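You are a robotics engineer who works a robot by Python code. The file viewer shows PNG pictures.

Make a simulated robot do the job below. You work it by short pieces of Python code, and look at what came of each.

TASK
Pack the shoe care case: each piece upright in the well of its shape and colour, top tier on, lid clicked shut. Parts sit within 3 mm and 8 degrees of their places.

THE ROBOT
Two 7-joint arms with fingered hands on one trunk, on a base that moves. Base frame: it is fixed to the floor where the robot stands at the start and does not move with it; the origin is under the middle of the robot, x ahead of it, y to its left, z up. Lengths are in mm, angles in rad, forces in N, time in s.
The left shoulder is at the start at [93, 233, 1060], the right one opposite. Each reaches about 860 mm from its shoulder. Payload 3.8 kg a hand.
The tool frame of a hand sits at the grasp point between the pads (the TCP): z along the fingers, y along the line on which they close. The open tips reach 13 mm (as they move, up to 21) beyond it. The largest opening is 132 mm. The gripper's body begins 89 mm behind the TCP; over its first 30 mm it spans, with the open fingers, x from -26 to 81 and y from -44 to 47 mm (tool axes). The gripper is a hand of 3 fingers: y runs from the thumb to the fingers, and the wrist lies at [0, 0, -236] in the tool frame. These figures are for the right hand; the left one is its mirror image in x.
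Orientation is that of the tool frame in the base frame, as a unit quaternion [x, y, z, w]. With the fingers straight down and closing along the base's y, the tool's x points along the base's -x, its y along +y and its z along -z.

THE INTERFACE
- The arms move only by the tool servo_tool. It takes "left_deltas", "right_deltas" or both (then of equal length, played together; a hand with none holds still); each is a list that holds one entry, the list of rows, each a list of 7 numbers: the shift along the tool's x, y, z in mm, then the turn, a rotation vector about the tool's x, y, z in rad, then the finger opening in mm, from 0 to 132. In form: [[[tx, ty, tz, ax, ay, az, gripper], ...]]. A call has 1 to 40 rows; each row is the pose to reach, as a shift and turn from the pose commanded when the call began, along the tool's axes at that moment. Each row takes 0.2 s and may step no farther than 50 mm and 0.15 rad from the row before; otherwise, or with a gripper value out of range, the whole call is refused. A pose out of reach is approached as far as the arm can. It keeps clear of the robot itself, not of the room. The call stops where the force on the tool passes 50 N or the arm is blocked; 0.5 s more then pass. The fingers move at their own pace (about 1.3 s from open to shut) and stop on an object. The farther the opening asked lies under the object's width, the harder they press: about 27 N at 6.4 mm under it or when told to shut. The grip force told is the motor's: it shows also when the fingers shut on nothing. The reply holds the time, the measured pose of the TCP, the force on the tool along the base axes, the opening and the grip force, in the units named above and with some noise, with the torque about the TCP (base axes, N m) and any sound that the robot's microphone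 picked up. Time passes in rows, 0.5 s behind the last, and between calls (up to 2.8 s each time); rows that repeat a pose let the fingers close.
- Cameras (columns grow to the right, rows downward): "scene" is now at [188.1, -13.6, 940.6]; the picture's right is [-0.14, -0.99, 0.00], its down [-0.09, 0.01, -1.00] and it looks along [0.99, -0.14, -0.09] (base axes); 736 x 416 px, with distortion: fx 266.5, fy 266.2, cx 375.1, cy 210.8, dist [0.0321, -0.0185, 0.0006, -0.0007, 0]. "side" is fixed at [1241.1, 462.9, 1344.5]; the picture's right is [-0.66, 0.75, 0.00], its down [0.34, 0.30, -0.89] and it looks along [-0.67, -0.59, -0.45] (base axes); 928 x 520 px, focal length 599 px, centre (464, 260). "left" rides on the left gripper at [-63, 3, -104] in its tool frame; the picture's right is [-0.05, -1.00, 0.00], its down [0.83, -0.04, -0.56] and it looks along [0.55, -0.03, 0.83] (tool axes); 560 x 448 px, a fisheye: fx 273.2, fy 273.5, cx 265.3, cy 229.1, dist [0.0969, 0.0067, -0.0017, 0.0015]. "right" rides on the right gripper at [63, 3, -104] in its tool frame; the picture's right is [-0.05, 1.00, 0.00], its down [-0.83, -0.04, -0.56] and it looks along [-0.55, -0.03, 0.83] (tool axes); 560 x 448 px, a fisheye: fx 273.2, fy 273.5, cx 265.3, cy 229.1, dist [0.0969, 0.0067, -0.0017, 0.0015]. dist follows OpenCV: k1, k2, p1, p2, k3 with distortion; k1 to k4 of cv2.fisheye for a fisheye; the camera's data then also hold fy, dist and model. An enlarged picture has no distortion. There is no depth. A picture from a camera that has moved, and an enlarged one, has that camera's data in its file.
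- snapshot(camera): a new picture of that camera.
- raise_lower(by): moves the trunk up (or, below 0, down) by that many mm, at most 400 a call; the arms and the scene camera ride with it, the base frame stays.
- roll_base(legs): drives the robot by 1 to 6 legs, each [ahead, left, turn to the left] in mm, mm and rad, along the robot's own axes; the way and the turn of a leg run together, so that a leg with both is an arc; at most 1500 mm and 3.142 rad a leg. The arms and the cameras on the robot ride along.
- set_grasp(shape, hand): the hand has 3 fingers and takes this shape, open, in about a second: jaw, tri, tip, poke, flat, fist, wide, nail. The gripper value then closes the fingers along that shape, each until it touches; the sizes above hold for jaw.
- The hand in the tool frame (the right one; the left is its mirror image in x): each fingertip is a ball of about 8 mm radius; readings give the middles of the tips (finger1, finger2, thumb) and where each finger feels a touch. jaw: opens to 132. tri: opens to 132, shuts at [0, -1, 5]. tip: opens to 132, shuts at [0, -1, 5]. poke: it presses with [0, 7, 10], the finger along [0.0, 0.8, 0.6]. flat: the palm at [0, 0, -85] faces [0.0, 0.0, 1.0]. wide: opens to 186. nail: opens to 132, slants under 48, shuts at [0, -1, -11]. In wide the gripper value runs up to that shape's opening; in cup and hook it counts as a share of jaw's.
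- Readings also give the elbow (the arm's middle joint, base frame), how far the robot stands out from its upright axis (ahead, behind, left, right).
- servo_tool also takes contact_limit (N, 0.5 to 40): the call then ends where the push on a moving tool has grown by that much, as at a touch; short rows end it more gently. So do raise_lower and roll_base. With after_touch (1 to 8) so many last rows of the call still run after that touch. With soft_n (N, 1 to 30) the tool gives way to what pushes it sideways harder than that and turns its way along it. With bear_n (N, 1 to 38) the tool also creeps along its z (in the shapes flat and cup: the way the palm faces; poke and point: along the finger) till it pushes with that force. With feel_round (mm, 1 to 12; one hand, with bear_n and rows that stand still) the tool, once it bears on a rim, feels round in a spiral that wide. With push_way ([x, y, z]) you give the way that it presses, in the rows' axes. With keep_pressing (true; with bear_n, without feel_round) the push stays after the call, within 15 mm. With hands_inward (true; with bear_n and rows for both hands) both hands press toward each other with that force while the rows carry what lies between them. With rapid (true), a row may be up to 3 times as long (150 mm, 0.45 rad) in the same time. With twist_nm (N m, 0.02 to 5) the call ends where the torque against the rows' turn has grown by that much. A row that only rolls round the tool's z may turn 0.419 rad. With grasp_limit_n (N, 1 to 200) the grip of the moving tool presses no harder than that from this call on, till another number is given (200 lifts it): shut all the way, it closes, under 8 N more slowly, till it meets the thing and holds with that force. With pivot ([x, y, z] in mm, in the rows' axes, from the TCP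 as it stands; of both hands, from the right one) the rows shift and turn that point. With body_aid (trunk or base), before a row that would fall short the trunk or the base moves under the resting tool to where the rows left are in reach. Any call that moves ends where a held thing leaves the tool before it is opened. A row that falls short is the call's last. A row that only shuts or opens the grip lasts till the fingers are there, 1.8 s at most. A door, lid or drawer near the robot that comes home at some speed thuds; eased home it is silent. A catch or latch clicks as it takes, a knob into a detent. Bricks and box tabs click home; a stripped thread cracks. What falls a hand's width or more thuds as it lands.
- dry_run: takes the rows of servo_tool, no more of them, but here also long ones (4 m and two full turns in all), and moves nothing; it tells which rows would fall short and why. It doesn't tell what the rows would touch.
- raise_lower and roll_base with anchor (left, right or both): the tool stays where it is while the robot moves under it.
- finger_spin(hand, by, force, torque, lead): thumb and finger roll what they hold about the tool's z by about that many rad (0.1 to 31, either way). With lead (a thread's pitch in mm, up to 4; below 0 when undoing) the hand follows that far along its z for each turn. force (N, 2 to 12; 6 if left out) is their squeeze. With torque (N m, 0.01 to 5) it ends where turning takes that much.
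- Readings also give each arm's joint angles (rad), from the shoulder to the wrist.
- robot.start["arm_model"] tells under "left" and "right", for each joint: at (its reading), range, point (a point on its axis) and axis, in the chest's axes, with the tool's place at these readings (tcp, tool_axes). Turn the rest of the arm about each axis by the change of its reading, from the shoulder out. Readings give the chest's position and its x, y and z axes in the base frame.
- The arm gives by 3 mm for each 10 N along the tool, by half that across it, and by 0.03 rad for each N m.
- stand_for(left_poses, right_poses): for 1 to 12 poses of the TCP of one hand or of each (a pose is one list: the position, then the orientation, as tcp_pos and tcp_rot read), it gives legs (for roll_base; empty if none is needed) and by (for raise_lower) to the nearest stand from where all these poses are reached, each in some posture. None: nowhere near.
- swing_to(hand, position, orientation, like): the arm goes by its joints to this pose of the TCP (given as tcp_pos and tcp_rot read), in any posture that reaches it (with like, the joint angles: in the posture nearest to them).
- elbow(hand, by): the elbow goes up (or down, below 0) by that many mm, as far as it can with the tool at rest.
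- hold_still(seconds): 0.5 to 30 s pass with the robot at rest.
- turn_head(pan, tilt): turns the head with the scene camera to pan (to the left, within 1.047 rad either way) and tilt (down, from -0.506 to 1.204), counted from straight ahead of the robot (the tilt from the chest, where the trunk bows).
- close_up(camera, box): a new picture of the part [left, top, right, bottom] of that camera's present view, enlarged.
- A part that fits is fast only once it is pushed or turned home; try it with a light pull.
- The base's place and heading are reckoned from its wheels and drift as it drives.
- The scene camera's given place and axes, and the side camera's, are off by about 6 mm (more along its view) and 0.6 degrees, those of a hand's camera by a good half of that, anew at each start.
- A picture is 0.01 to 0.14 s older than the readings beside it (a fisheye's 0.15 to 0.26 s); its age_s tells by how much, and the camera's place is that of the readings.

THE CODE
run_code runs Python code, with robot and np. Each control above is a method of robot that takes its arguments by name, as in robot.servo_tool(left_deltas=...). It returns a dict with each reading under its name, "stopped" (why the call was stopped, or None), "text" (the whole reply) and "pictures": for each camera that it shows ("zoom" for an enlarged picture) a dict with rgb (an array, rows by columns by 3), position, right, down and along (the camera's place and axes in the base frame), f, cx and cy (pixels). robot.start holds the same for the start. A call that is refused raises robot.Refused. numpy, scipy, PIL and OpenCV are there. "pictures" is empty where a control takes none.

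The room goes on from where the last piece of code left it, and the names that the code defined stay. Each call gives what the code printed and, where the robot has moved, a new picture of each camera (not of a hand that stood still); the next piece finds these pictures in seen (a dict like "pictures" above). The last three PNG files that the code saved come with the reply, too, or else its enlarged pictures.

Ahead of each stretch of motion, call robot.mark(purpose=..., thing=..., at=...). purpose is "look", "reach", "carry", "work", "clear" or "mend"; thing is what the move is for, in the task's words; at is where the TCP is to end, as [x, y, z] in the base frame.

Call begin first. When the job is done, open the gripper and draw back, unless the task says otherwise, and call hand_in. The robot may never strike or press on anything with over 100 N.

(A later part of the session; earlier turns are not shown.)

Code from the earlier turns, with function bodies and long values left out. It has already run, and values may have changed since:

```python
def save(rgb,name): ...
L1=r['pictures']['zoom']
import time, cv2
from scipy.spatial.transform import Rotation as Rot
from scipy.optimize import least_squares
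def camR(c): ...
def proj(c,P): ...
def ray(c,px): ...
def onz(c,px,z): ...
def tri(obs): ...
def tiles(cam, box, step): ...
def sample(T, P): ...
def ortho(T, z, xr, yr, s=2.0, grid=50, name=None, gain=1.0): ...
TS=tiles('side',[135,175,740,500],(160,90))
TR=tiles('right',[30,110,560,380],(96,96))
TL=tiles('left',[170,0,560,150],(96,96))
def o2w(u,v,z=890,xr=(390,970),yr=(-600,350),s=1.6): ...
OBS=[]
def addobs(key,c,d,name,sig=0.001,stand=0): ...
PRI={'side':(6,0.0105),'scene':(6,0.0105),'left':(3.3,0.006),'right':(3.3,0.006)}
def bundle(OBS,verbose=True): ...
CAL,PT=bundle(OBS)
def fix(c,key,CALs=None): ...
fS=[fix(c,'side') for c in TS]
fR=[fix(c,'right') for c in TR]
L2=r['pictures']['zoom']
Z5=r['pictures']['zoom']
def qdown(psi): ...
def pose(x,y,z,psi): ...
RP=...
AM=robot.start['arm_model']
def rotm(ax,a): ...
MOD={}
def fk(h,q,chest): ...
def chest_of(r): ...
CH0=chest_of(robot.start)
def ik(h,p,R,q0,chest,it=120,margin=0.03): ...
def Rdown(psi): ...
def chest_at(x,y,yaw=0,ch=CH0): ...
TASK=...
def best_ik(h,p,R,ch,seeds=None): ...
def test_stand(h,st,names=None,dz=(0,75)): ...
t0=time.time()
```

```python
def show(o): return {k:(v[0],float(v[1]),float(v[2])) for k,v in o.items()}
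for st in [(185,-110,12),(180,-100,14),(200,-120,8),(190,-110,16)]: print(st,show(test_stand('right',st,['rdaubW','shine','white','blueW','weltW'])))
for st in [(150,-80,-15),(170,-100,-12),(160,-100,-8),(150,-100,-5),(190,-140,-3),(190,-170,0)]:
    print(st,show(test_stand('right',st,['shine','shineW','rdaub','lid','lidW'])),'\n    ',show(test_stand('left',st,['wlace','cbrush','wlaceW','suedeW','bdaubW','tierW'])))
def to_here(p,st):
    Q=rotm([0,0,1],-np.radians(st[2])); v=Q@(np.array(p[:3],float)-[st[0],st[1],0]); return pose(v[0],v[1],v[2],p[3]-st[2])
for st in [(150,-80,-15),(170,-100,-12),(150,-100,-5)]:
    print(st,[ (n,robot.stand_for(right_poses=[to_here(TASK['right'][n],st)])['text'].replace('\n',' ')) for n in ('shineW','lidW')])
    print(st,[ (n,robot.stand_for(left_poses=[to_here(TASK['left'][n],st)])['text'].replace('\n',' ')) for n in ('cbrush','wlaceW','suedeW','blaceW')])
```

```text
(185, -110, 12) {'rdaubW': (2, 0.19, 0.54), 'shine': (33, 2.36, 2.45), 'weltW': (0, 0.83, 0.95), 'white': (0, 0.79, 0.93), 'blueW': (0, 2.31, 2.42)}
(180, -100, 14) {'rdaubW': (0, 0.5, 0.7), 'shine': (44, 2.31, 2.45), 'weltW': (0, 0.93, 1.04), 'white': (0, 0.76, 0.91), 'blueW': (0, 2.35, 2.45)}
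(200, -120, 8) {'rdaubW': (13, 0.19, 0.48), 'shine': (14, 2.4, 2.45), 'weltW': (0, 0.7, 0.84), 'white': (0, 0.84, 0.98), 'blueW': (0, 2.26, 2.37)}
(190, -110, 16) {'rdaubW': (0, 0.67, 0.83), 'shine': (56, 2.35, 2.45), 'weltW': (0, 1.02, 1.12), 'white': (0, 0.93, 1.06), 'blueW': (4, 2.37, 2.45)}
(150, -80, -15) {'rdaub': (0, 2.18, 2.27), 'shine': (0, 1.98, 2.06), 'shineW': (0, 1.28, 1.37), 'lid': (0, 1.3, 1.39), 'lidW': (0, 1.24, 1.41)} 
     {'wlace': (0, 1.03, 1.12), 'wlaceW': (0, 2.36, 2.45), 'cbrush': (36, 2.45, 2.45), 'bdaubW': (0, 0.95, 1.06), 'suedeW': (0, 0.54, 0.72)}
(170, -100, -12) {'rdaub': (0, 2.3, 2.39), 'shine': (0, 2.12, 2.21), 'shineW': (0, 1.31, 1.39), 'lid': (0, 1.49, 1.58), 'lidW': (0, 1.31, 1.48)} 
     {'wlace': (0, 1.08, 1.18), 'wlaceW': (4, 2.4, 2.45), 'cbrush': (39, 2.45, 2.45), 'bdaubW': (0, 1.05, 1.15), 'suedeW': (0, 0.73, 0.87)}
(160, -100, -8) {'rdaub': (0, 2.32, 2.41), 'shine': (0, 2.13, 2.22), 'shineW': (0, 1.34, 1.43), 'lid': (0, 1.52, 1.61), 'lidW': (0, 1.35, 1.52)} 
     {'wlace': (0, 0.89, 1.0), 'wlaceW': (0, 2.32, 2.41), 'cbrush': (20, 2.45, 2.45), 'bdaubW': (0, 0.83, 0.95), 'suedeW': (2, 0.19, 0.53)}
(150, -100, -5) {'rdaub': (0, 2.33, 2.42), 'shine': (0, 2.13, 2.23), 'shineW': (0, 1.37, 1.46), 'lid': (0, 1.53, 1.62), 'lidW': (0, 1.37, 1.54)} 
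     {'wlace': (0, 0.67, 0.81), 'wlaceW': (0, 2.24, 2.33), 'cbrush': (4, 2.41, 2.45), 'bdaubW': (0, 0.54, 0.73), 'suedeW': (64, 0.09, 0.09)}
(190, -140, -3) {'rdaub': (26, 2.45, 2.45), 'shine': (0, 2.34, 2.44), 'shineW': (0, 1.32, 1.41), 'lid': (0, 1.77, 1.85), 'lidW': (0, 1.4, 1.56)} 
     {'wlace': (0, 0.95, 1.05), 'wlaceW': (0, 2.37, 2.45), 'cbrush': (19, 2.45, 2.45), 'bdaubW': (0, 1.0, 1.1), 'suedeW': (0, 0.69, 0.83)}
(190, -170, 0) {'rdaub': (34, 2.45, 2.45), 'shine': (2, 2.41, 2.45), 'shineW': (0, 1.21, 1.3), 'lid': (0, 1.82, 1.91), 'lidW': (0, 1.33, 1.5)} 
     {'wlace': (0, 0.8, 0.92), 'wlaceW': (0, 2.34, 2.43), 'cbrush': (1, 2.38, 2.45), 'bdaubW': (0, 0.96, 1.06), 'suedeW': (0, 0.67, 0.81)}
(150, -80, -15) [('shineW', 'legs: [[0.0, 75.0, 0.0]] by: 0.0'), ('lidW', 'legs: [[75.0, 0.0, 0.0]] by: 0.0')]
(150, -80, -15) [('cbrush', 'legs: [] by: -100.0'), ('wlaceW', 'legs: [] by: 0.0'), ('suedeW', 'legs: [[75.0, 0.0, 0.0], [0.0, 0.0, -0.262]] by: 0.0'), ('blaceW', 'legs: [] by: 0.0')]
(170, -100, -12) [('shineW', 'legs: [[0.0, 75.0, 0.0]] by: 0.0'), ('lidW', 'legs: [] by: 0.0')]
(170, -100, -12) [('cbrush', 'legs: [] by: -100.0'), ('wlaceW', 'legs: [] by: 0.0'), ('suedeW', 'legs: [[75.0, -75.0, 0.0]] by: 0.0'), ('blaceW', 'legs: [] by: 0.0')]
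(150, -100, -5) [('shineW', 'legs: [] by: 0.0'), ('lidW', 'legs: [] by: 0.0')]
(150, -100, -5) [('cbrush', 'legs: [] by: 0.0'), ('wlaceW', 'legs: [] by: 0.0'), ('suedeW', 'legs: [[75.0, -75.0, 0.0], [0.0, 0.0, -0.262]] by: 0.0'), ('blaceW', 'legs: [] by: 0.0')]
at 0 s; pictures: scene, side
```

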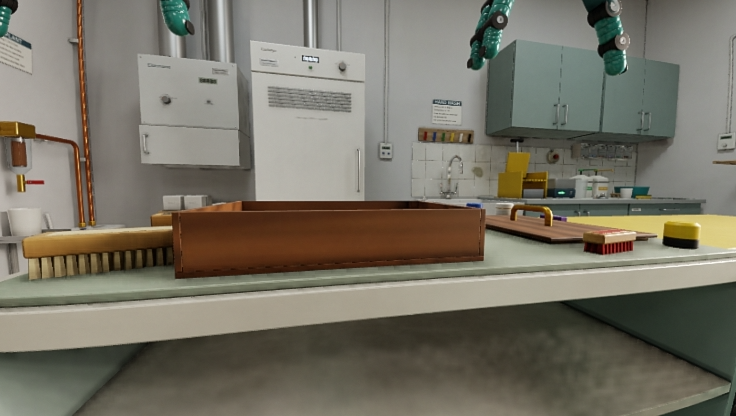

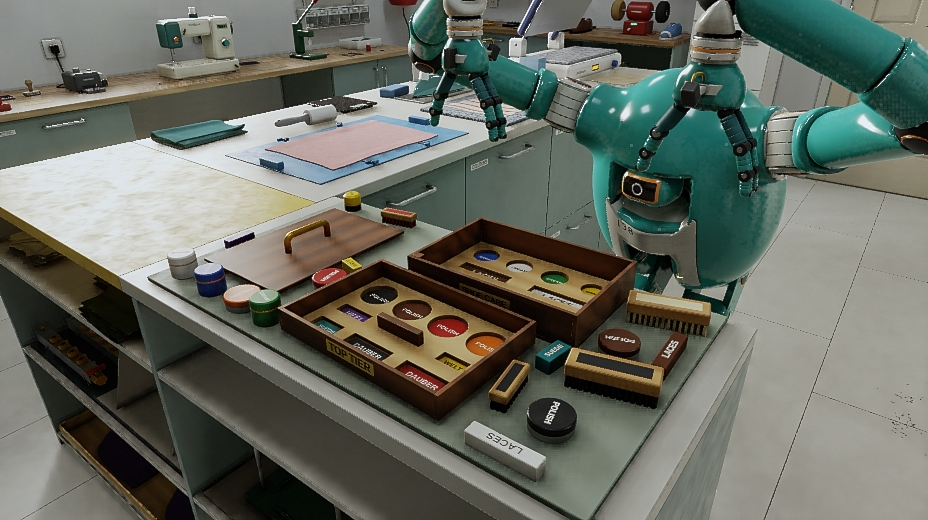

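```python
ST=dict(robot.start); LOG=[]
def upd(r):
    for k,v in r.items():
        if k not in('pictures',): ST[k]=v
    return r
def tcp(h): return np.array(ST[h+'_tcp_pos'],float), Rot.from_quat(ST[h+'_tcp_rot']).as_matrix()
def psi_of(R): return np.degrees(np.arctan2(-R[0,1],R[1,1]))
def wrap(a): return (a+180)%360-180
GRIP={'left':132.,'right':132.}
def plan(p0,R0,g0,wps,vmax=190.,acc=380.,wmax=0.68,rad=30.):
    """wps: list of (pos, R or None, grip or None). Rounded polyline, trapezoid timing. Returns list of (p,R,g) per row."""
    P=[np.array(p0,float)]; Rs=[R0]; G=[g0]
    for w in wps:
        P.append(np.array(w[0],float)); Rs.append(Rs[-1] if w[1] is None else w[1]); G.append(G[-1] if w[2] is None else w[2])
    n=len(P)-1; L=[max(np.linalg.norm(P[i+1]-P[i]),1e-6) for i in range(n)]; cum=np.r_[0,np.cumsum(L)]
    rr=[0]+[min(rad,L[i-1]*(0.7 if i==1 else 0.5),L[i]*(0.7 if i==n-1 else 0.5)) for i in range(1,n)]+[0]
    s=np.linspace(0,cum[-1],1500); pos=np.stack([np.interp(s,cum,np.array(P)[:,k]) for k in range(3)],1)
    for i in range(1,n):
        m=np.abs(s-cum[i])<rr[i]
        if m.any():
            t=((s[m]-cum[i]+rr[i])/(2*rr[i]))[:,None]; a=P[i]-(P[i]-P[i-1])/L[i-1]*rr[i]; b=P[i]+(P[i+1]-P[i])/L[i]*rr[i]
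            pos[m]=(1-t)**2*a+2*t*(1-t)*P[i]+t*t*b
    rv=[np.zeros(3)]
    for i in range(n): rv.append(Rot.from_matrix(Rs[i].T@Rs[i+1]).as_rotvec())
    seg=np.clip(np.searchsorted(cum,s,side='right')-1,0,n-1); fr=(s-cum[seg])/np.array(L)[seg]
    ang=np.array([np.linalg.norm(rv[i+1]) for i in range(n)]); acum=np.r_[0,np.cumsum(ang)]; A=acum[seg]+fr*ang[seg]
    dl=np.linalg.norm(np.diff(pos,axis=0),axis=1); da=np.diff(A)
    ds=np.maximum(np.maximum(dl,da*vmax/wmax),1e-9); S_=np.r_[0,np.cumsum(ds)]; mid=(S_[1:]+S_[:-1])/2
    v=np.minimum(vmax,np.sqrt(2*acc*np.minimum(mid,S_[-1]-mid))); T=np.r_[0,np.cumsum(ds/np.maximum(v,1e-6))]
    N=max(1,int(np.ceil(T[-1]/0.2))); out=[]
    for k in range(1,N+1):
        sk=np.interp(k*T[-1]/N,T,s); i=min(n-1,np.searchsorted(cum,sk,side='right')-1); f=(sk-cum[i])/L[i]
        p=np.array([np.interp(sk,s,pos[:,j]) for j in range(3)])
        out.append((p,Rs[i]@Rot.from_rotvec(rv[i+1]*f).as_matrix(),G[i+1]))
    return out
def torows(p0,R0,seq): return [[float(a) for a in np.r_[R0.T@(p-p0),Rot.from_matrix(R0.T@R).as_rotvec(),g]] for p,R,g in seq]
def mkrows(h,wps,**kw):
    p0,R0=tcp(h); return torows(p0,R0,plan(p0,R0,GRIP[h],wps,**kw))
def brief(h):
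    p,R=tcp(h); tilt=np.degrees(np.arccos(min(1,-R[2,2])))
    print(h,'t=%.1f'%ST['clock'],p,'psi %.2f tilt %.2f'%(psi_of(R),tilt),'F',ST[h+'_contact_force'],'w',ST[h+'_width'],'gf',ST[h+'_finger_force'],'tips',ST[h+'_fingertips'],'q',np.round(ST[h+'_joint angles'],2).tolist(),'stop:',ST.get('stopped'))
def extra(r):
    for l in r['text'].split('\n'):
        k=l.split(':')[0]
        if not any(k.startswith(a) for a in ('left_','right_','clock','trunk travel','robot x','stands out','chest','head pan')) or 'touch' in k: print('   |',l)
def servo(rows,**kw):
    n=max(len(v) for v in rows.values())
    a={h+'_deltas':[v+[v[-1]]*(n-len(v))] for h,v in rows.items()}
    r=upd(robot.servo_tool(**a,**kw)); LOG.append(r['text'])
    for h,v in rows.items(): GRIP[h]=v[-1][6]; brief(h)
    extra(r); return r
def dry(rows):
    n=max(len(v) for v in rows.values())
    r=robot.dry_run(**{h+'_deltas':[v+[v[-1]]*(n-len(v))] for h,v in rows.items()}); print(r['text']); return r
def coarse(h,wps):
    p0,R0=tcp(h); seq=[]; R=R0
    for w in wps:
        R=R if w[1] is None else w[1]; seq.append((np.array(w[0],float),R,60.))
    return torows(p0,R0,seq)
dry({'right':coarse('right',[((501,-498,950),Rdown(94),None),((501,-498,890),None,None),((501,-498,975),None,None),((492,78,975),None,None),((492,78,895),None,None)])})
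dry({'left':coarse('left',[((570,240,930),Rdown(5),None),((570,240,873),None,None),((570,240,960),None,None),((556,-88,960),Rdown(94),None),((556,-88,880),None,None)])})
```

```text
every row is in reach
right fingertips at the last pose, as now bent (base frame): [[418.0, 61.0, 891.0], [417.0, 85.0, 891.0], [566.0, 84.0, 892.0]]
every row is in reach
left fingertips at the last pose, as now bent (base frame): [[481.0, -81.0, 875.0], [483.0, -105.0, 875.0], [630.0, -83.0, 876.0]]
at 0 s; pictures: scene, side
```

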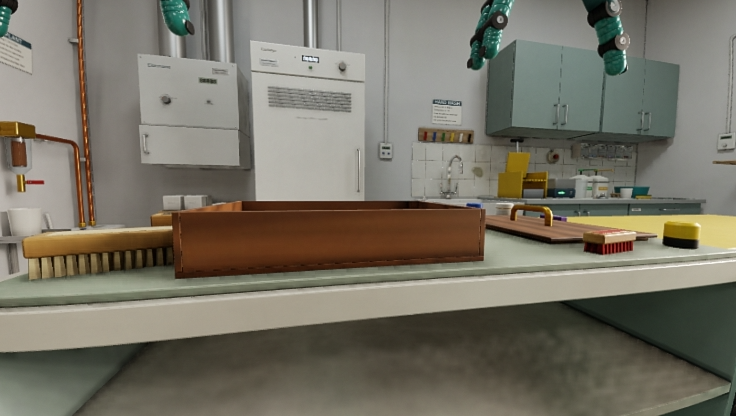

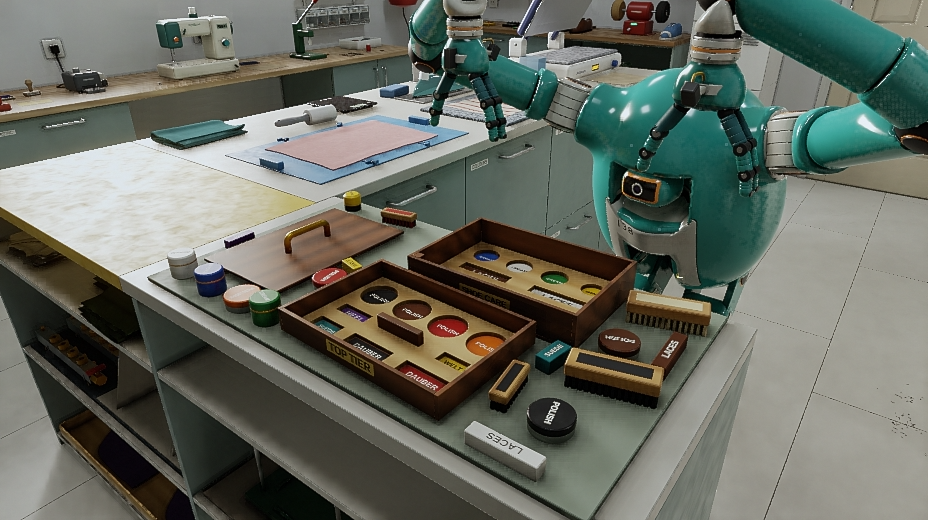

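```python
robot.mark(purpose="reach",thing="yellow shine (right hand) and brown laces (left hand)",at=[501,-498,945])
rows={'right':mkrows('right',[((501,-498,985),Rdown(94),56),((501,-498,945),None,None)]),
      'left':mkrows('left',[((570.6,239.8,975),Rdown(5.3),34),((570.6,239.8,935),None,None)])}
print([len(v) for v in rows.values()])
r=servo(rows); print(r['text'])
```

```text
[16, 9]
right t=3.6 [ 500.1 -498.5  947.3] psi 94.13 tilt 0.23 F [0.4, -0.4, 0.8] w 56.5 gf 0.1 tips [[10.4, 36.6, 5.1], [-12.3, 35.9, 5.1], [0.0, -37.1, 4.6]] q [1.94, 1.74, -1.27, 1.46, -1.35, 1.71, 0.12] stop: None
left t=3.6 [570.9 240.2 935.7] psi 5.27 tilt 0.26 F [0.0, 0.0, -0.2] w 33.1 gf 0.0 tips [[-12.1, 24.9, 5.1], [12.1, 24.8, 4.4], [0.4, -26.2, 4.3]] q [2.13, 1.23, -1.34, 1.52, -1.35, 1.67, -0.7] stop: None
   | left joints allow a turn about the tool's z of: [2.269, -3.665]
   | right joints allow a turn about the tool's z of: [2.793, -3.142]
clock: 3.6
left_tcp_pos: [570.9, 240.2, 935.7]
left_tcp_rot: [-0.046, 0.999, -0.002, 0.001]
left_contact_force: [0.0, 0.0, -0.2]
left_wrist_torque: [-0.03, 0.01, 0.01]
left_width: 33.1
left_finger_force: 0.0
left_shape: jaw
left_fingertips: [[-12.1, 24.9, 5.1], [12.1, 24.8, 4.4], [0.4, -26.2, 4.3]]
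left_joint angles: [2.128, 1.23, -1.339, 1.522, -1.347, 1.672, -0.696]
left_elbow: [342.7, 428.5, 1132.8]
right_tcp_pos: [500.1, -498.5, 947.3]
right_tcp_rot: [0.732, -0.681, 0.0, 0.002]
right_contact_force: [0.4, -0.4, 0.8]
right_wrist_torque: [0.05, 0.0, 0.0]
right_width: 56.5
right_finger_force: 0.1
right_shape: jaw
right_fingertips: [[10.4, 36.6, 5.1], [-12.3, 35.9, 5.1], [0.0, -37.1, 4.6]]
right_joint angles: [1.941, 1.744, -1.267, 1.459, -1.347, 1.712, 0.124]
right_elbow: [208.6, -525.4, 1134.9]
left joints allow a turn about the tool's z of: [2.269, -3.665]
right joints allow a turn about the tool's z of: [2.793, -3.142]
trunk travel left (down, up): [-350.0, 132.0]
robot x, y, heading: [-2.0, 0.6, -0.003]
stands out: [658.0, 280.0, 499.0, 593.0]
chest position: [46.4, -0.4, 1050.2]
chest axes: [[0.8748, 0.0, -0.4845], [0.0, 1.0, 0.0], [0.4845, 0.0, 0.8748]]
head pan, tilt: [-0.14, 0.087]
at 4 s; pictures: scene, right, left, side
```

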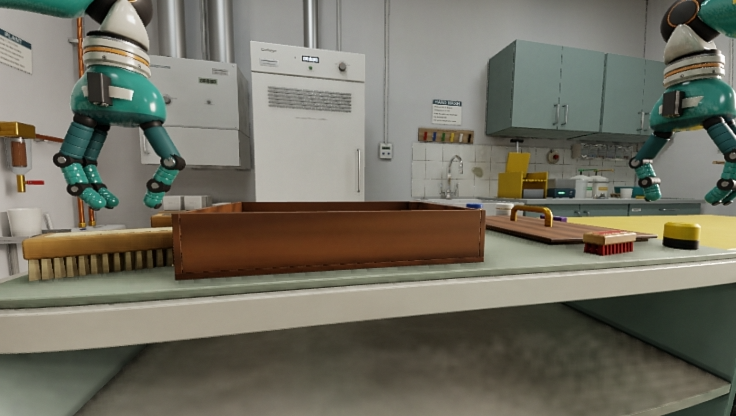

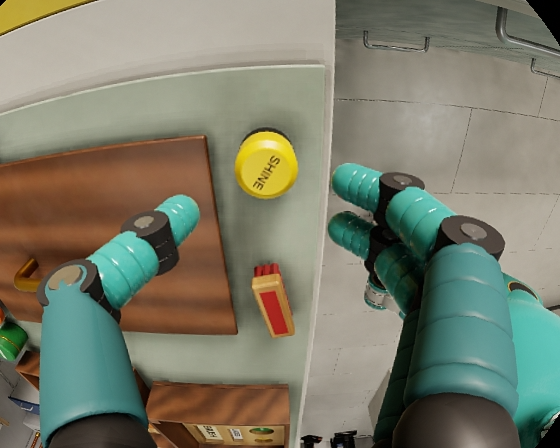

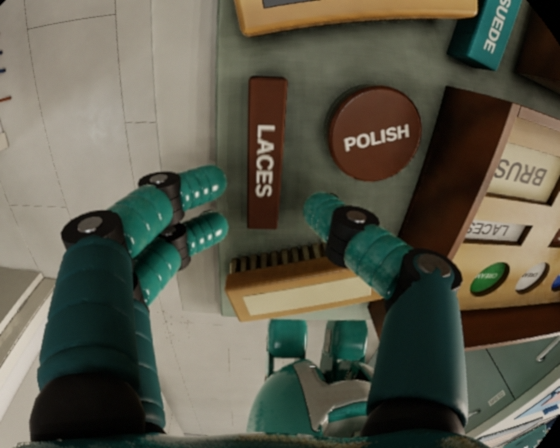

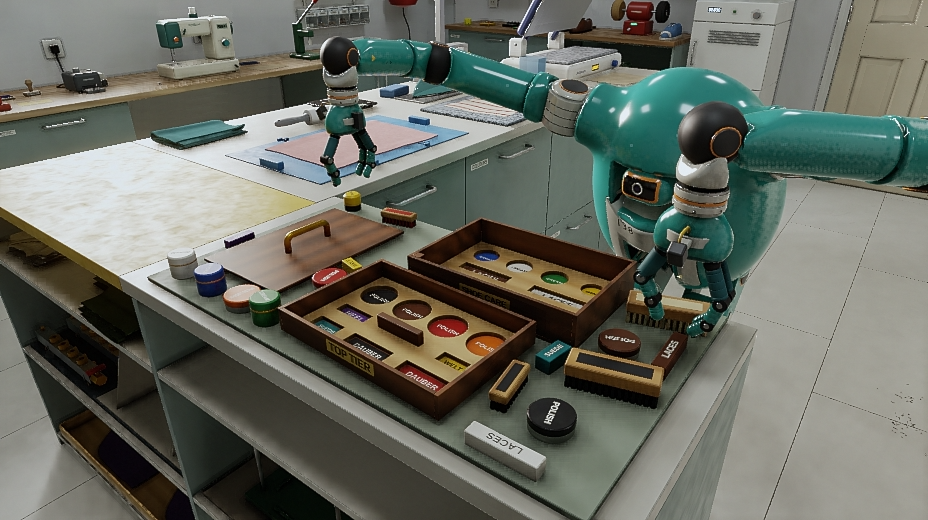

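```python
def zoom(cam,box): return robot.close_up(camera=cam,box=[int(b) for b in box])['pictures']['zoom']
def plane_view(T,h,x0,yr=(-90,90),zr=(-110,25),s=5,name=None,pose_=None):
    p,R=pose_ or tcp(h); ys=yr[0]+np.arange(int((yr[1]-yr[0])*s))/s; zs=zr[0]+np.arange(int((zr[1]-zr[0])*s))/s
    Zz,Y=np.meshgrid(zs,ys,indexing='ij'); P=p+np.stack([np.full_like(Y,x0),Y,Zz],-1)@R.T
    im=np.ascontiguousarray((255*(sample(T,P)/255.)**(1/1.4)).astype(np.uint8))
    for y in range(yr[0],yr[1]+1,10):
        for z in range(zr[0],zr[1]+1,10):
            cv2.drawMarker(im,(int((y-yr[0])*s),int((z-zr[0])*s)),(255,255,0) if y and z else (255,0,0),cv2.MARKER_CROSS,5,1)
        cv2.putText(im,'%d'%y,(int((y-yr[0])*s)-10,10),0,0.35,(255,255,0),1)
    for z in range(zr[0],zr[1]+1,10): cv2.putText(im,'%d'%z,(2,int((z-zr[0])*s)+4),0,0.35,(255,255,0),1)
    if name: save(im,name)
    return im
A1=fix(zoom('scene',[30,100,220,220]),'scene')
A2=fix(zoom('side',[600,220,770,350]),'side')
A3=fix(zoom('side',[280,105,420,200]),'side')
HL1=[zoom('left',[0,110,280,390]),zoom('left',[250,130,530,410])]; HR1=[zoom('right',[10,140,290,420]),zoom('right',[280,130,560,410])]
a=plane_view([A1],'left',12); b=plane_view([fix(c,'left') for c in HL1],'left',-12)
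save(np.hstack([a,b]),'z1.png')
a=plane_view([fix(c,'right') for c in HR1],'right',12); b=plane_view([A3],'right',-12)
save(np.hstack([a,b]),'z2.png')
```

```text
at 4 s; pictures: z1.png, z2.png
```

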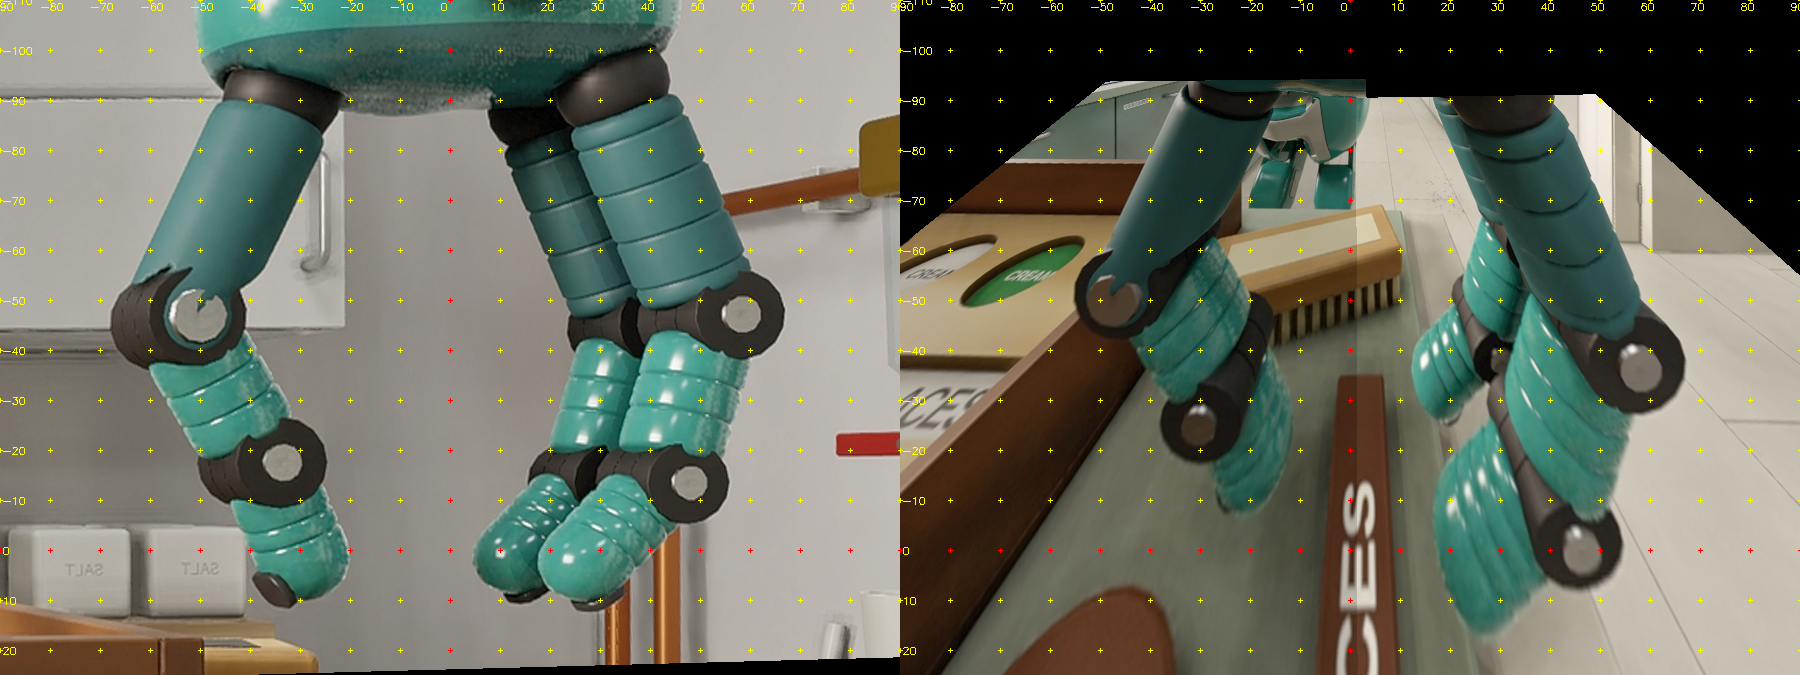

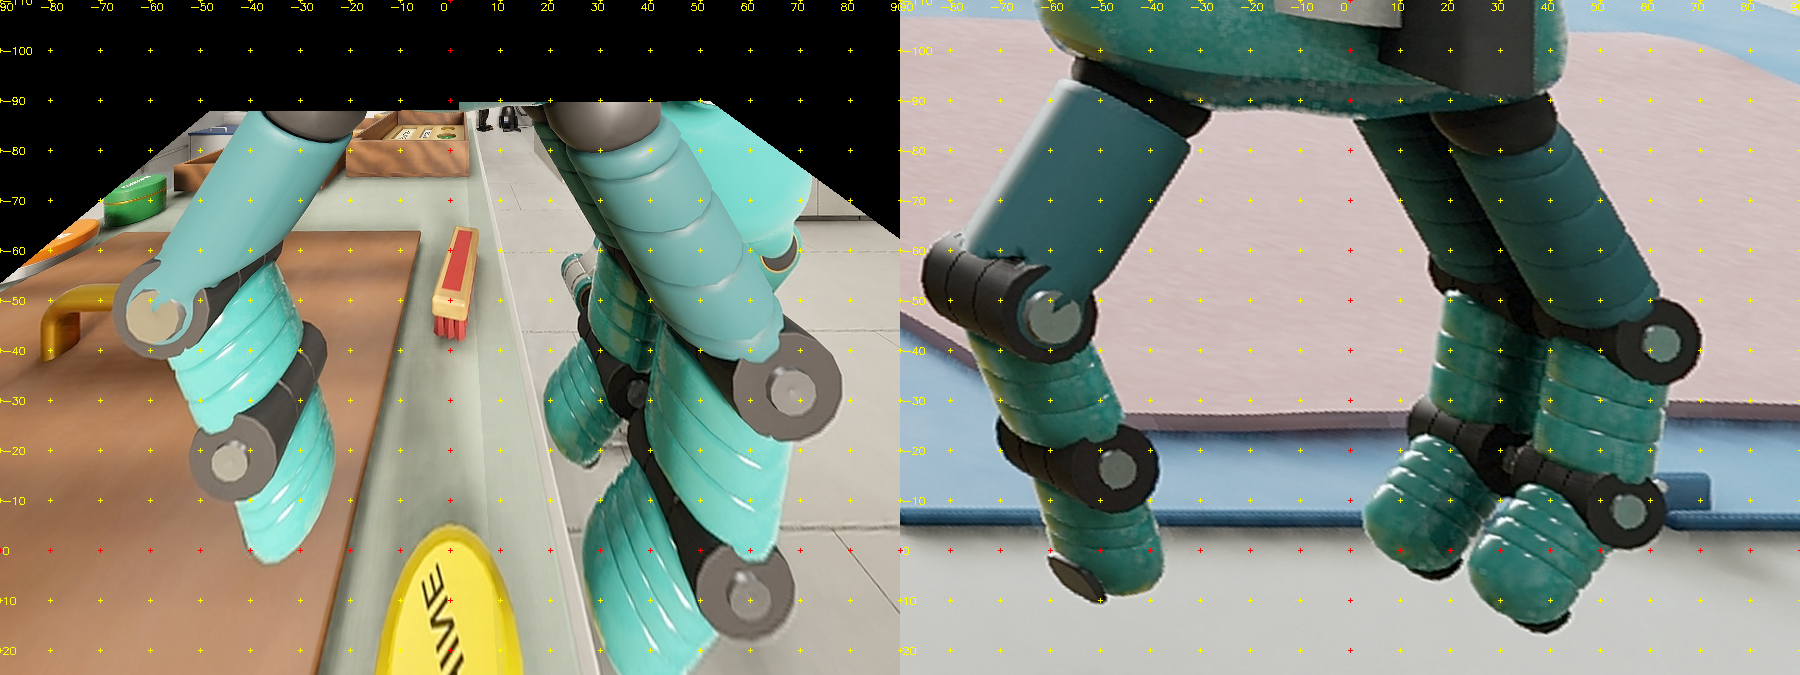

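```python
VIEWS={'side':('side',TS),'R0':('right',TR),'L0':('left',TL+[L1])}
VIEWS['R1']=('right',[zoom('right',b) for b in ([190,80,350,240],[190,220,350,380],[60,110,260,310],[130,288,320,448],[0,230,200,430])])
VIEWS['L1']=('left',[zoom('left',b) for b in ([200,50,400,250],[300,50,500,250],[400,130,560,320],[210,200,410,400],[220,0,400,100],[400,0,560,160])])
def fixed(v): k,T=VIEWS[v]; return [fix(c,k) for c in T]
def patch(T,c,hx,hy,s=4):
    xs=c[0]+hx-np.arange(int(2*hx*s)+1)/s; ys=c[1]+hy-np.arange(int(2*hy*s)+1)/s
    X,Y=np.meshgrid(xs,ys,indexing='ij'); return sample(T,np.stack([X,Y,np.full_like(X,c[2])],-1))
def gray(im,sg=1.2):
    g=cv2.GaussianBlur(im.astype(np.float32).mean(2),(0,0),sg); return g-cv2.GaussianBlur(g,(0,0),8)
def match(Tref,T,c,hx,hy,m=9,s=4):
    a=patch(Tref,c,hx,hy,s); b=patch(T,c,hx+m,hy+m,s)
    M=np.abs(cv2.matchTemplate(gray(b),gray(a),cv2.TM_CCOEFF_NORMED)); i,j=np.unravel_index(M.argmax(),M.shape)
    if i in(0,M.shape[0]-1) or j in(0,M.shape[1]-1): return None,0
    di=(M[i-1,j]-M[i+1,j])/(2*(M[i-1,j]-2*M[i,j]+M[i+1,j])); dj=(M[i,j-1]-M[i,j+1])/(2*(M[i,j-1]-2*M[i,j]+M[i,j+1]))
    return np.array([c[0]+m-(i+di)/s,c[1]+m-(j+dj)/s,c[2]]),float(M[i,j])
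def addfixed(v,P,name,sig):
    k,T=VIEWS[v]; c=T[0]; f=fix(c,k); d=camR(f)@(P-f['position']); addobs(k,c,camR(c).T@d,name,sig); OBS[-1]['view']=v
def feature(name,c,hx,hy,ref,others,thr=0.55):
    c=np.array(c,float); got=[]
    for v in others:
        P,q=match(fixed(ref),fixed(v),c,hx,hy)
        print(name,v,None if P is None else (P-c)[:2].round(2).tolist(),round(q,2),end=' | ')
        if q>thr: got.append((v,P))
    print()
    if got:
        for v,P in [(ref,c)]+got: addfixed(v,P,name,0.0003 if v=='side' else 0.0008)
a=ortho(fixed('R1'),890,(440,700),(-560,-280),3,grid=20); b=ortho(fixed('L1'),888,(440,700),(-20,280),3,grid=20,gain=1.4)
save(np.hstack([b,a]),'z1.png')
OBS0=list(OBS)
feature('fShineTop',(500.8,-498.5,904.7),9,12,'R1',['R0','side'])
feature('fRdaub',(489,-368.6,894.5),14,34,'R1',['R0','side'])
feature('fBrpol',(600.6,181.6,891),13,19,'L1',['L0','side'])
feature('fBlace',(570.6,239.8,886),22,7,'L1',['L0','side'])
feature('fCb1',(471,240,906),14,8,'L1',['L0','side'])
feature('fSuede',(677.3,127.4,888),16,6,'L1',['L0','side'])
feature('fwShine',(491.6,78.4,875),5,11,'L0',['L1','R0','side'])
feature('fwGreen',(496.6,10.1,875),6,14,'L0',['L1','R0','side'])
feature('fwWhite',(501.5,-57.8,875),6,14,'L0',['L1','side'])
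feature('fwBlue',(506.2,-126.1,875),6,14,'R0',['L0','side'])
feature('fwLw',(547,47.7,875),6,24,'L0',['L1'])
feature('fwLb',(557.1,-88.5,875),6,24,'L0',['R0'])
feature('fwBc',(600,51.7,875),11,36,'L0',['L1'])
feature('fwBb',(609.7,-90,875),11,22,'L0',['R0'])
feature('fRed',(745,-258.6,891),19,9,'R0',['side'])
feature('fwBlk',(722.6,-164.7,875),4,16,'R0',['side'])
feature('fwBr',(720.7,-94.5,875),4,16,'R0',['side'])
feature('fWelt',(686,-272,888),5,14,'R0',['side'])
feature('fGreen',(867.4,-249.2,910),6,15,'R0',['side'])
```

```text
fShineTop R0 [-0.64, 0.63] 0.89 | fShineTop side [-0.95, 1.13] 0.75 | 
fRdaub R0 [-0.94, 3.61] 0.7 | fRdaub side [-1.45, 3.31] 0.48 | 
fBrpol L0 [1.18, 2.19] 0.94 | fBrpol side [-0.98, 0.41] 0.97 | 
fBlace L0 [3.37, 2.26] 0.88 | fBlace side [-3.93, -1.61] 0.92 | 
fCb1 L0 [1.42, 1.0] 0.9 | fCb1 side [1.42, 0.3] 0.87 | 
fSuede L0 [0.99, 4.54] 0.53 | fSuede side [-6.9, 1.15] 0.91 | 
fwShine L1 [-4.11, 8.3] 0.39 | fwShine R0 [0.54, 1.92] 0.56 | fwShine side [-1.59, -1.15] 0.49 | 
fwGreen L1 [-1.86, -3.4] 0.8 | fwGreen R0 [0.31, 1.58] 0.67 | fwGreen side [-1.52, -0.89] 0.66 | 
fwWhite L1 [-1.77, -3.96] 0.74 | fwWhite side [-1.45, -0.74] 0.63 | 
fwBlue L0 [0.15, -0.79] 0.69 | fwBlue side [-1.23, -1.24] 0.96 | 
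fwLw L1 [-1.35, -2.98] 0.86 | 
fwLb R0 [0.31, 1.26] 0.94 | 
fwBc L1 [-0.97, -3.26] 0.82 | 
fwBb R0 [0.27, 1.13] 0.96 | 
fRed side [-2.25, -0.9] 0.97 | 
fwBlk side [-2.28, -1.37] 0.95 | 
fwBr side [-2.68, -1.95] 0.97 | 
fWelt side [0.38, 0.73] 0.95 | 
fGreen side [-3.35, -1.24] 0.94 |
at 4 s; pictures: z1.png
```

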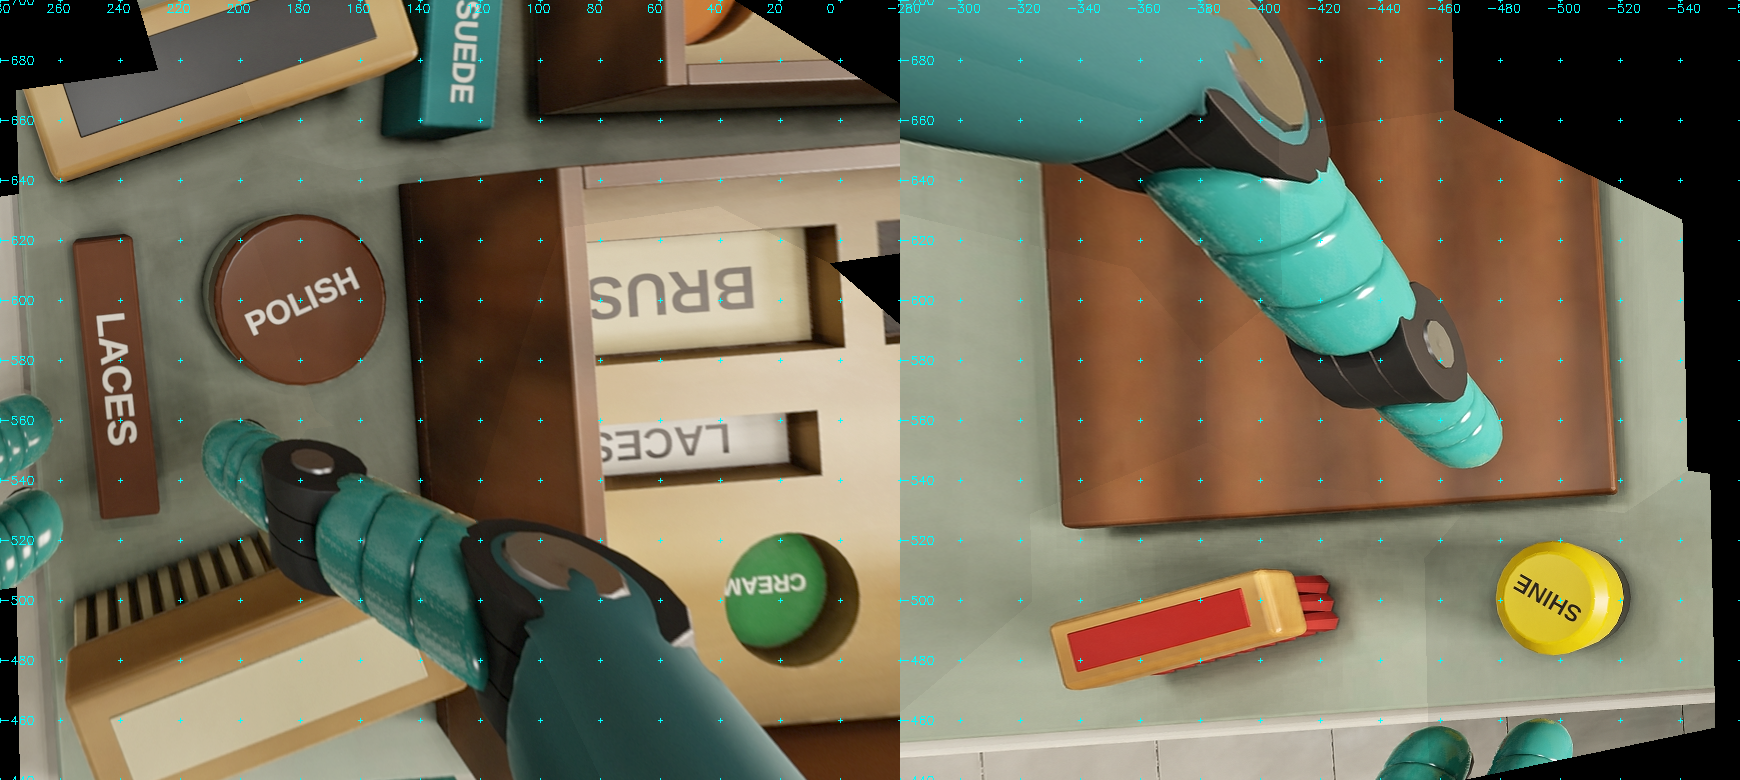

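```python
for o in OBS: o.setdefault('view',{'side':'side','scene':'scene','left':'L0','right':'R0'}[o['key']])
def bundle(OBS,verbose=1,stands=1):
    from scipy.sparse import lil_matrix
    keys=list(PRI); cnt={}
    for o in OBS: cnt[o['name']]=cnt.get(o['name'],0)+1
    names=sorted(n for n in cnt if cnt[n]>1); O=[o for o in OBS if cnt[o['name']]>1]
    views=sorted({o['view'] for o in O})
    P0=[]
    for n in names:
        A=np.zeros((3,3)); b=np.zeros(3)
        for o in O:
            if o['name']==n: M=np.eye(3)-np.outer(o['d'],o['d']); A+=M; b+=M@o['o']
        P0.append(np.linalg.solve(A,b))
    ki=np.array([keys.index(o['key']) for o in O]); ni=np.array([names.index(o['name']) for o in O]); vi=np.array([views.index(o['view']) for o in O])
    oo=np.array([o['o'] for o in O]); RR=np.array([o['R'] for o in O]); dc=np.einsum('nij,nj->ni',RR,np.array([o['d'] for o in O])); sg=np.array([o['sig'] for o in O])
    pri=np.array([[PRI[k][0]]*2+[PRI[k][0]*1.6]+[PRI[k][1]]*3 for k in keys])/1.4
    vp=np.array([0.4]*3+[0.0012]*3); a=6*len(keys); b=a+6*len(views)
    def res(x,raw=False):
        C=x[:a].reshape(-1,6); V=x[a:b].reshape(-1,6); P=x[b:].reshape(-1,3); E=C[ki]+V[vi]
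        q=np.einsum('nij,nj->ni',RR,P[ni]-oo)-E[:,:3]
        d=Rot.from_rotvec(E[:,3:]).apply(dc)
        e=np.cross(q/np.linalg.norm(q,axis=1,keepdims=True),d)
        if raw: return np.linalg.norm(np.cross(q,d),axis=1)
        e=e/sg[:,None]; n2=(e**2).sum(1,keepdims=True)+1e-12; e=e*np.sqrt(4*np.log1p(n2/4)/n2)
        return np.r_[e.ravel(),(C/pri).ravel(),(V/vp).ravel()]
    x0=np.r_[np.ravel([CAL[k] for k in keys]),np.zeros(6*len(views)),np.ravel(P0)]
    s=least_squares(res,x0,x_scale='jac')
    C=dict(zip(keys,s.x[:a].reshape(-1,6))); V=dict(zip(views,s.x[a:b].reshape(-1,6))); P=dict(zip(names,s.x[b:].reshape(-1,3)))
    e=res(s.x,True); sd=np.sqrt(np.diag(np.linalg.inv(s.jac.T@s.jac)))
    for i,k in enumerate(keys): print(k,C[k][:3],np.degrees(C[k][3:]).round(2).tolist(),'+-',sd[6*i:6*i+3],np.degrees(sd[6*i+3:6*i+6]).round(2).tolist())
    for k in views: print(' ',k,V[k][:3],np.degrees(V[k][3:]).round(2).tolist())
    if verbose: print('; '.join('%s %s %s'%(n,P[n],e[ni==j]) for j,n in enumerate(names)))
    return C,P,V
for nm,P in [('lidNL',(525.5,-334,890)),('lidNR',(536.3,-518.5,890))]: addfixed('R1',np.array(P,float),nm,0.003)
CAL,PT,VV=bundle(OBS)
```

```text
side [ 0.8 -1.7 -5.8] [-0.03, 0.12, 0.19] +- [2.5 2.6 2.6] [0.14, 0.14, 0.15]
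scene [ 1.9 -6.7  3.4] [0.4, 0.27, -0.21] +- [1.9 2.4 1.6] [0.37, 0.22, 0.21]
left [0.8 2.2 3.7] [-0.01, -0.14, 0.12] +- [1.4 1.3 1.8] [0.13, 0.15, 0.11]
right [0.4 0.4 9.3] [0.05, -0.18, -0.04] +- [1.  1.4 1.8] [0.15, 0.15, 0.13]
  L0 [ 0.1  0.2 -0.1] [-0.02, 0.01, 0.03]
  L1 [-0.1 -0.2  0.1] [0.02, -0.02, -0.02]
  R0 [ 0.  -0.1  0.2] [0.02, -0.01, 0.0]
  R1 [-0.   0.1 -0.1] [-0.02, -0.01, -0.01]
  scene [ 0.  -0.1  0. ] [0.01, 0.01, -0.01]
  side [ 0. -0. -0.] [-0.0, 0.0, 0.0]
blue [ 877.8 -393.5  909.4] [0.1 0.1]; cFR [ 661.8 -164.2  926.5] [0.4 0.2]; cNL [441.5 121.  927.3] [0.2 0.1 0.1]; cNR [ 462.6 -177.8  926.6] [0.8 0.1 0.4 0.1]; cb1 [482.5 243.8 904.6] [0.1 0. ]; cb2 [514.7 158.8 904.5] [0.7 0.2]; cb3 [495.2 151.8 905.2] [0.4 0.1]; cb4 [462.4 235.7 904.5] [0.4 0.1]; dbNR [ 817.2 -110.2  881.8] [0. 0.]; fBlace [574.1 240.  889.4] [0.  0.1 0. ]; fBrpol [602.4 182.5 891.4] [0.  0.1 0.1]; fCb1 [473.9 240.  905. ] [0.  0.  0.1]; fGreen [ 865.6 -249.7  910.5] [0.1 0. ]; fRdaub [ 489.3 -366.   892.5] [0. 0.]; fRed [ 744.4 -259.1  891.1] [0.1 0.1]; fShineTop [ 501.1 -497.8  904.2] [0.  0.3 0.2]; fSuede [676.8 131.4 891.5] [0. 0.]; fWelt [ 686.8 -272.6  887. ] [0.1 0.1]; fwBb [610.  -90.1 875. ] [0. 0.]; fwBc [600.6  51.2 875.3] [0.1 0. ]; fwBlk [ 722.1 -165.6  875.1] [0.1 0. ]; fwBlue [ 506.9 -127.   874.6] [0.1 0.1 0.1]; fwBr [720.  -95.8 875.3] [0.1 0. ]; fwGreen [497.6   9.8 874.9] [0.1 0.  0.1 0.2]; fwLb [557.7 -88.5 875. ] [0. 0.]; fwLw [547.9  47.2 874.9] [0. 0.]; fwShine [492.7  78.  875. ] [0. 0.]; fwWhite [502.3 -58.  874.7] [0.1 0.  0.1]; green [ 868.  -250.   909.8] [0.3 0.4]; hdL [784.3 -18.4 902.5] [0.2 0.3]; hdR [786.3 -97.3 902.4] [0.3 0.4]; heNR [ 774.1 -182.9  881.4] [0.2 0.2]; lbNL [542.9 -42.9 881.6] [0.1 0.1 0.1]; lbNR [ 549.7 -137.   881.5] [0.3 0.1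 0. ]; lidFR [ 837.5 -495.5  879.8] [0.1 0.1]; lidNL [ 527.4 -316.7  879. ] [0.3 0.6 1.3 0.5 0.7]; lidNR [ 539.8 -514.7  878.9] [0.1 0.7 1.2 1. ]; lwNR [540.   -1.3 881. ] [0.2 0.1]; matNL [409.9 260.9 866.6] [0.5 0.2]; orange [ 868.9 -315.   890.5] [0. 0.]; rd1 [ 488.7 -339.8  893.3] [0.4 0.1]; rd2 [ 503.5 -396.4  892.8] [0.9 0.2]; rd3 [ 491.6 -398.8  893.7] [0.6 0.2]; rd4 [ 476.8 -342.2  894.5] [0.2 0. ]; red [ 745.7 -259.3  890.3] [0.5 0.4]; shine [ 501.7 -499.3  903.6] [0.3 0.2 0.5]; suNL [ 818.4 -132.   881.2] [0.2 0.2]; suNR [ 820.2 -182.5  881.2] [0. 0.]; tFR [ 874.7 -205.1  911.1] [0.1 0.1]; wBlue [ 507.2 -127.   881.4] [0.  0.2 0.3]; wGreen [497.    8.4 881. ] [0.3 0.2 0.2]; wShine [492.9  77.4 881.7] [0.3 0.  0.1]; wWhite [502.  -59.2 881.2] [0. 0.]; white [ 878.9 -483.4  909.5] [0.5 0.5]
at 4 s; pictures: none, as the robot has not moved
```

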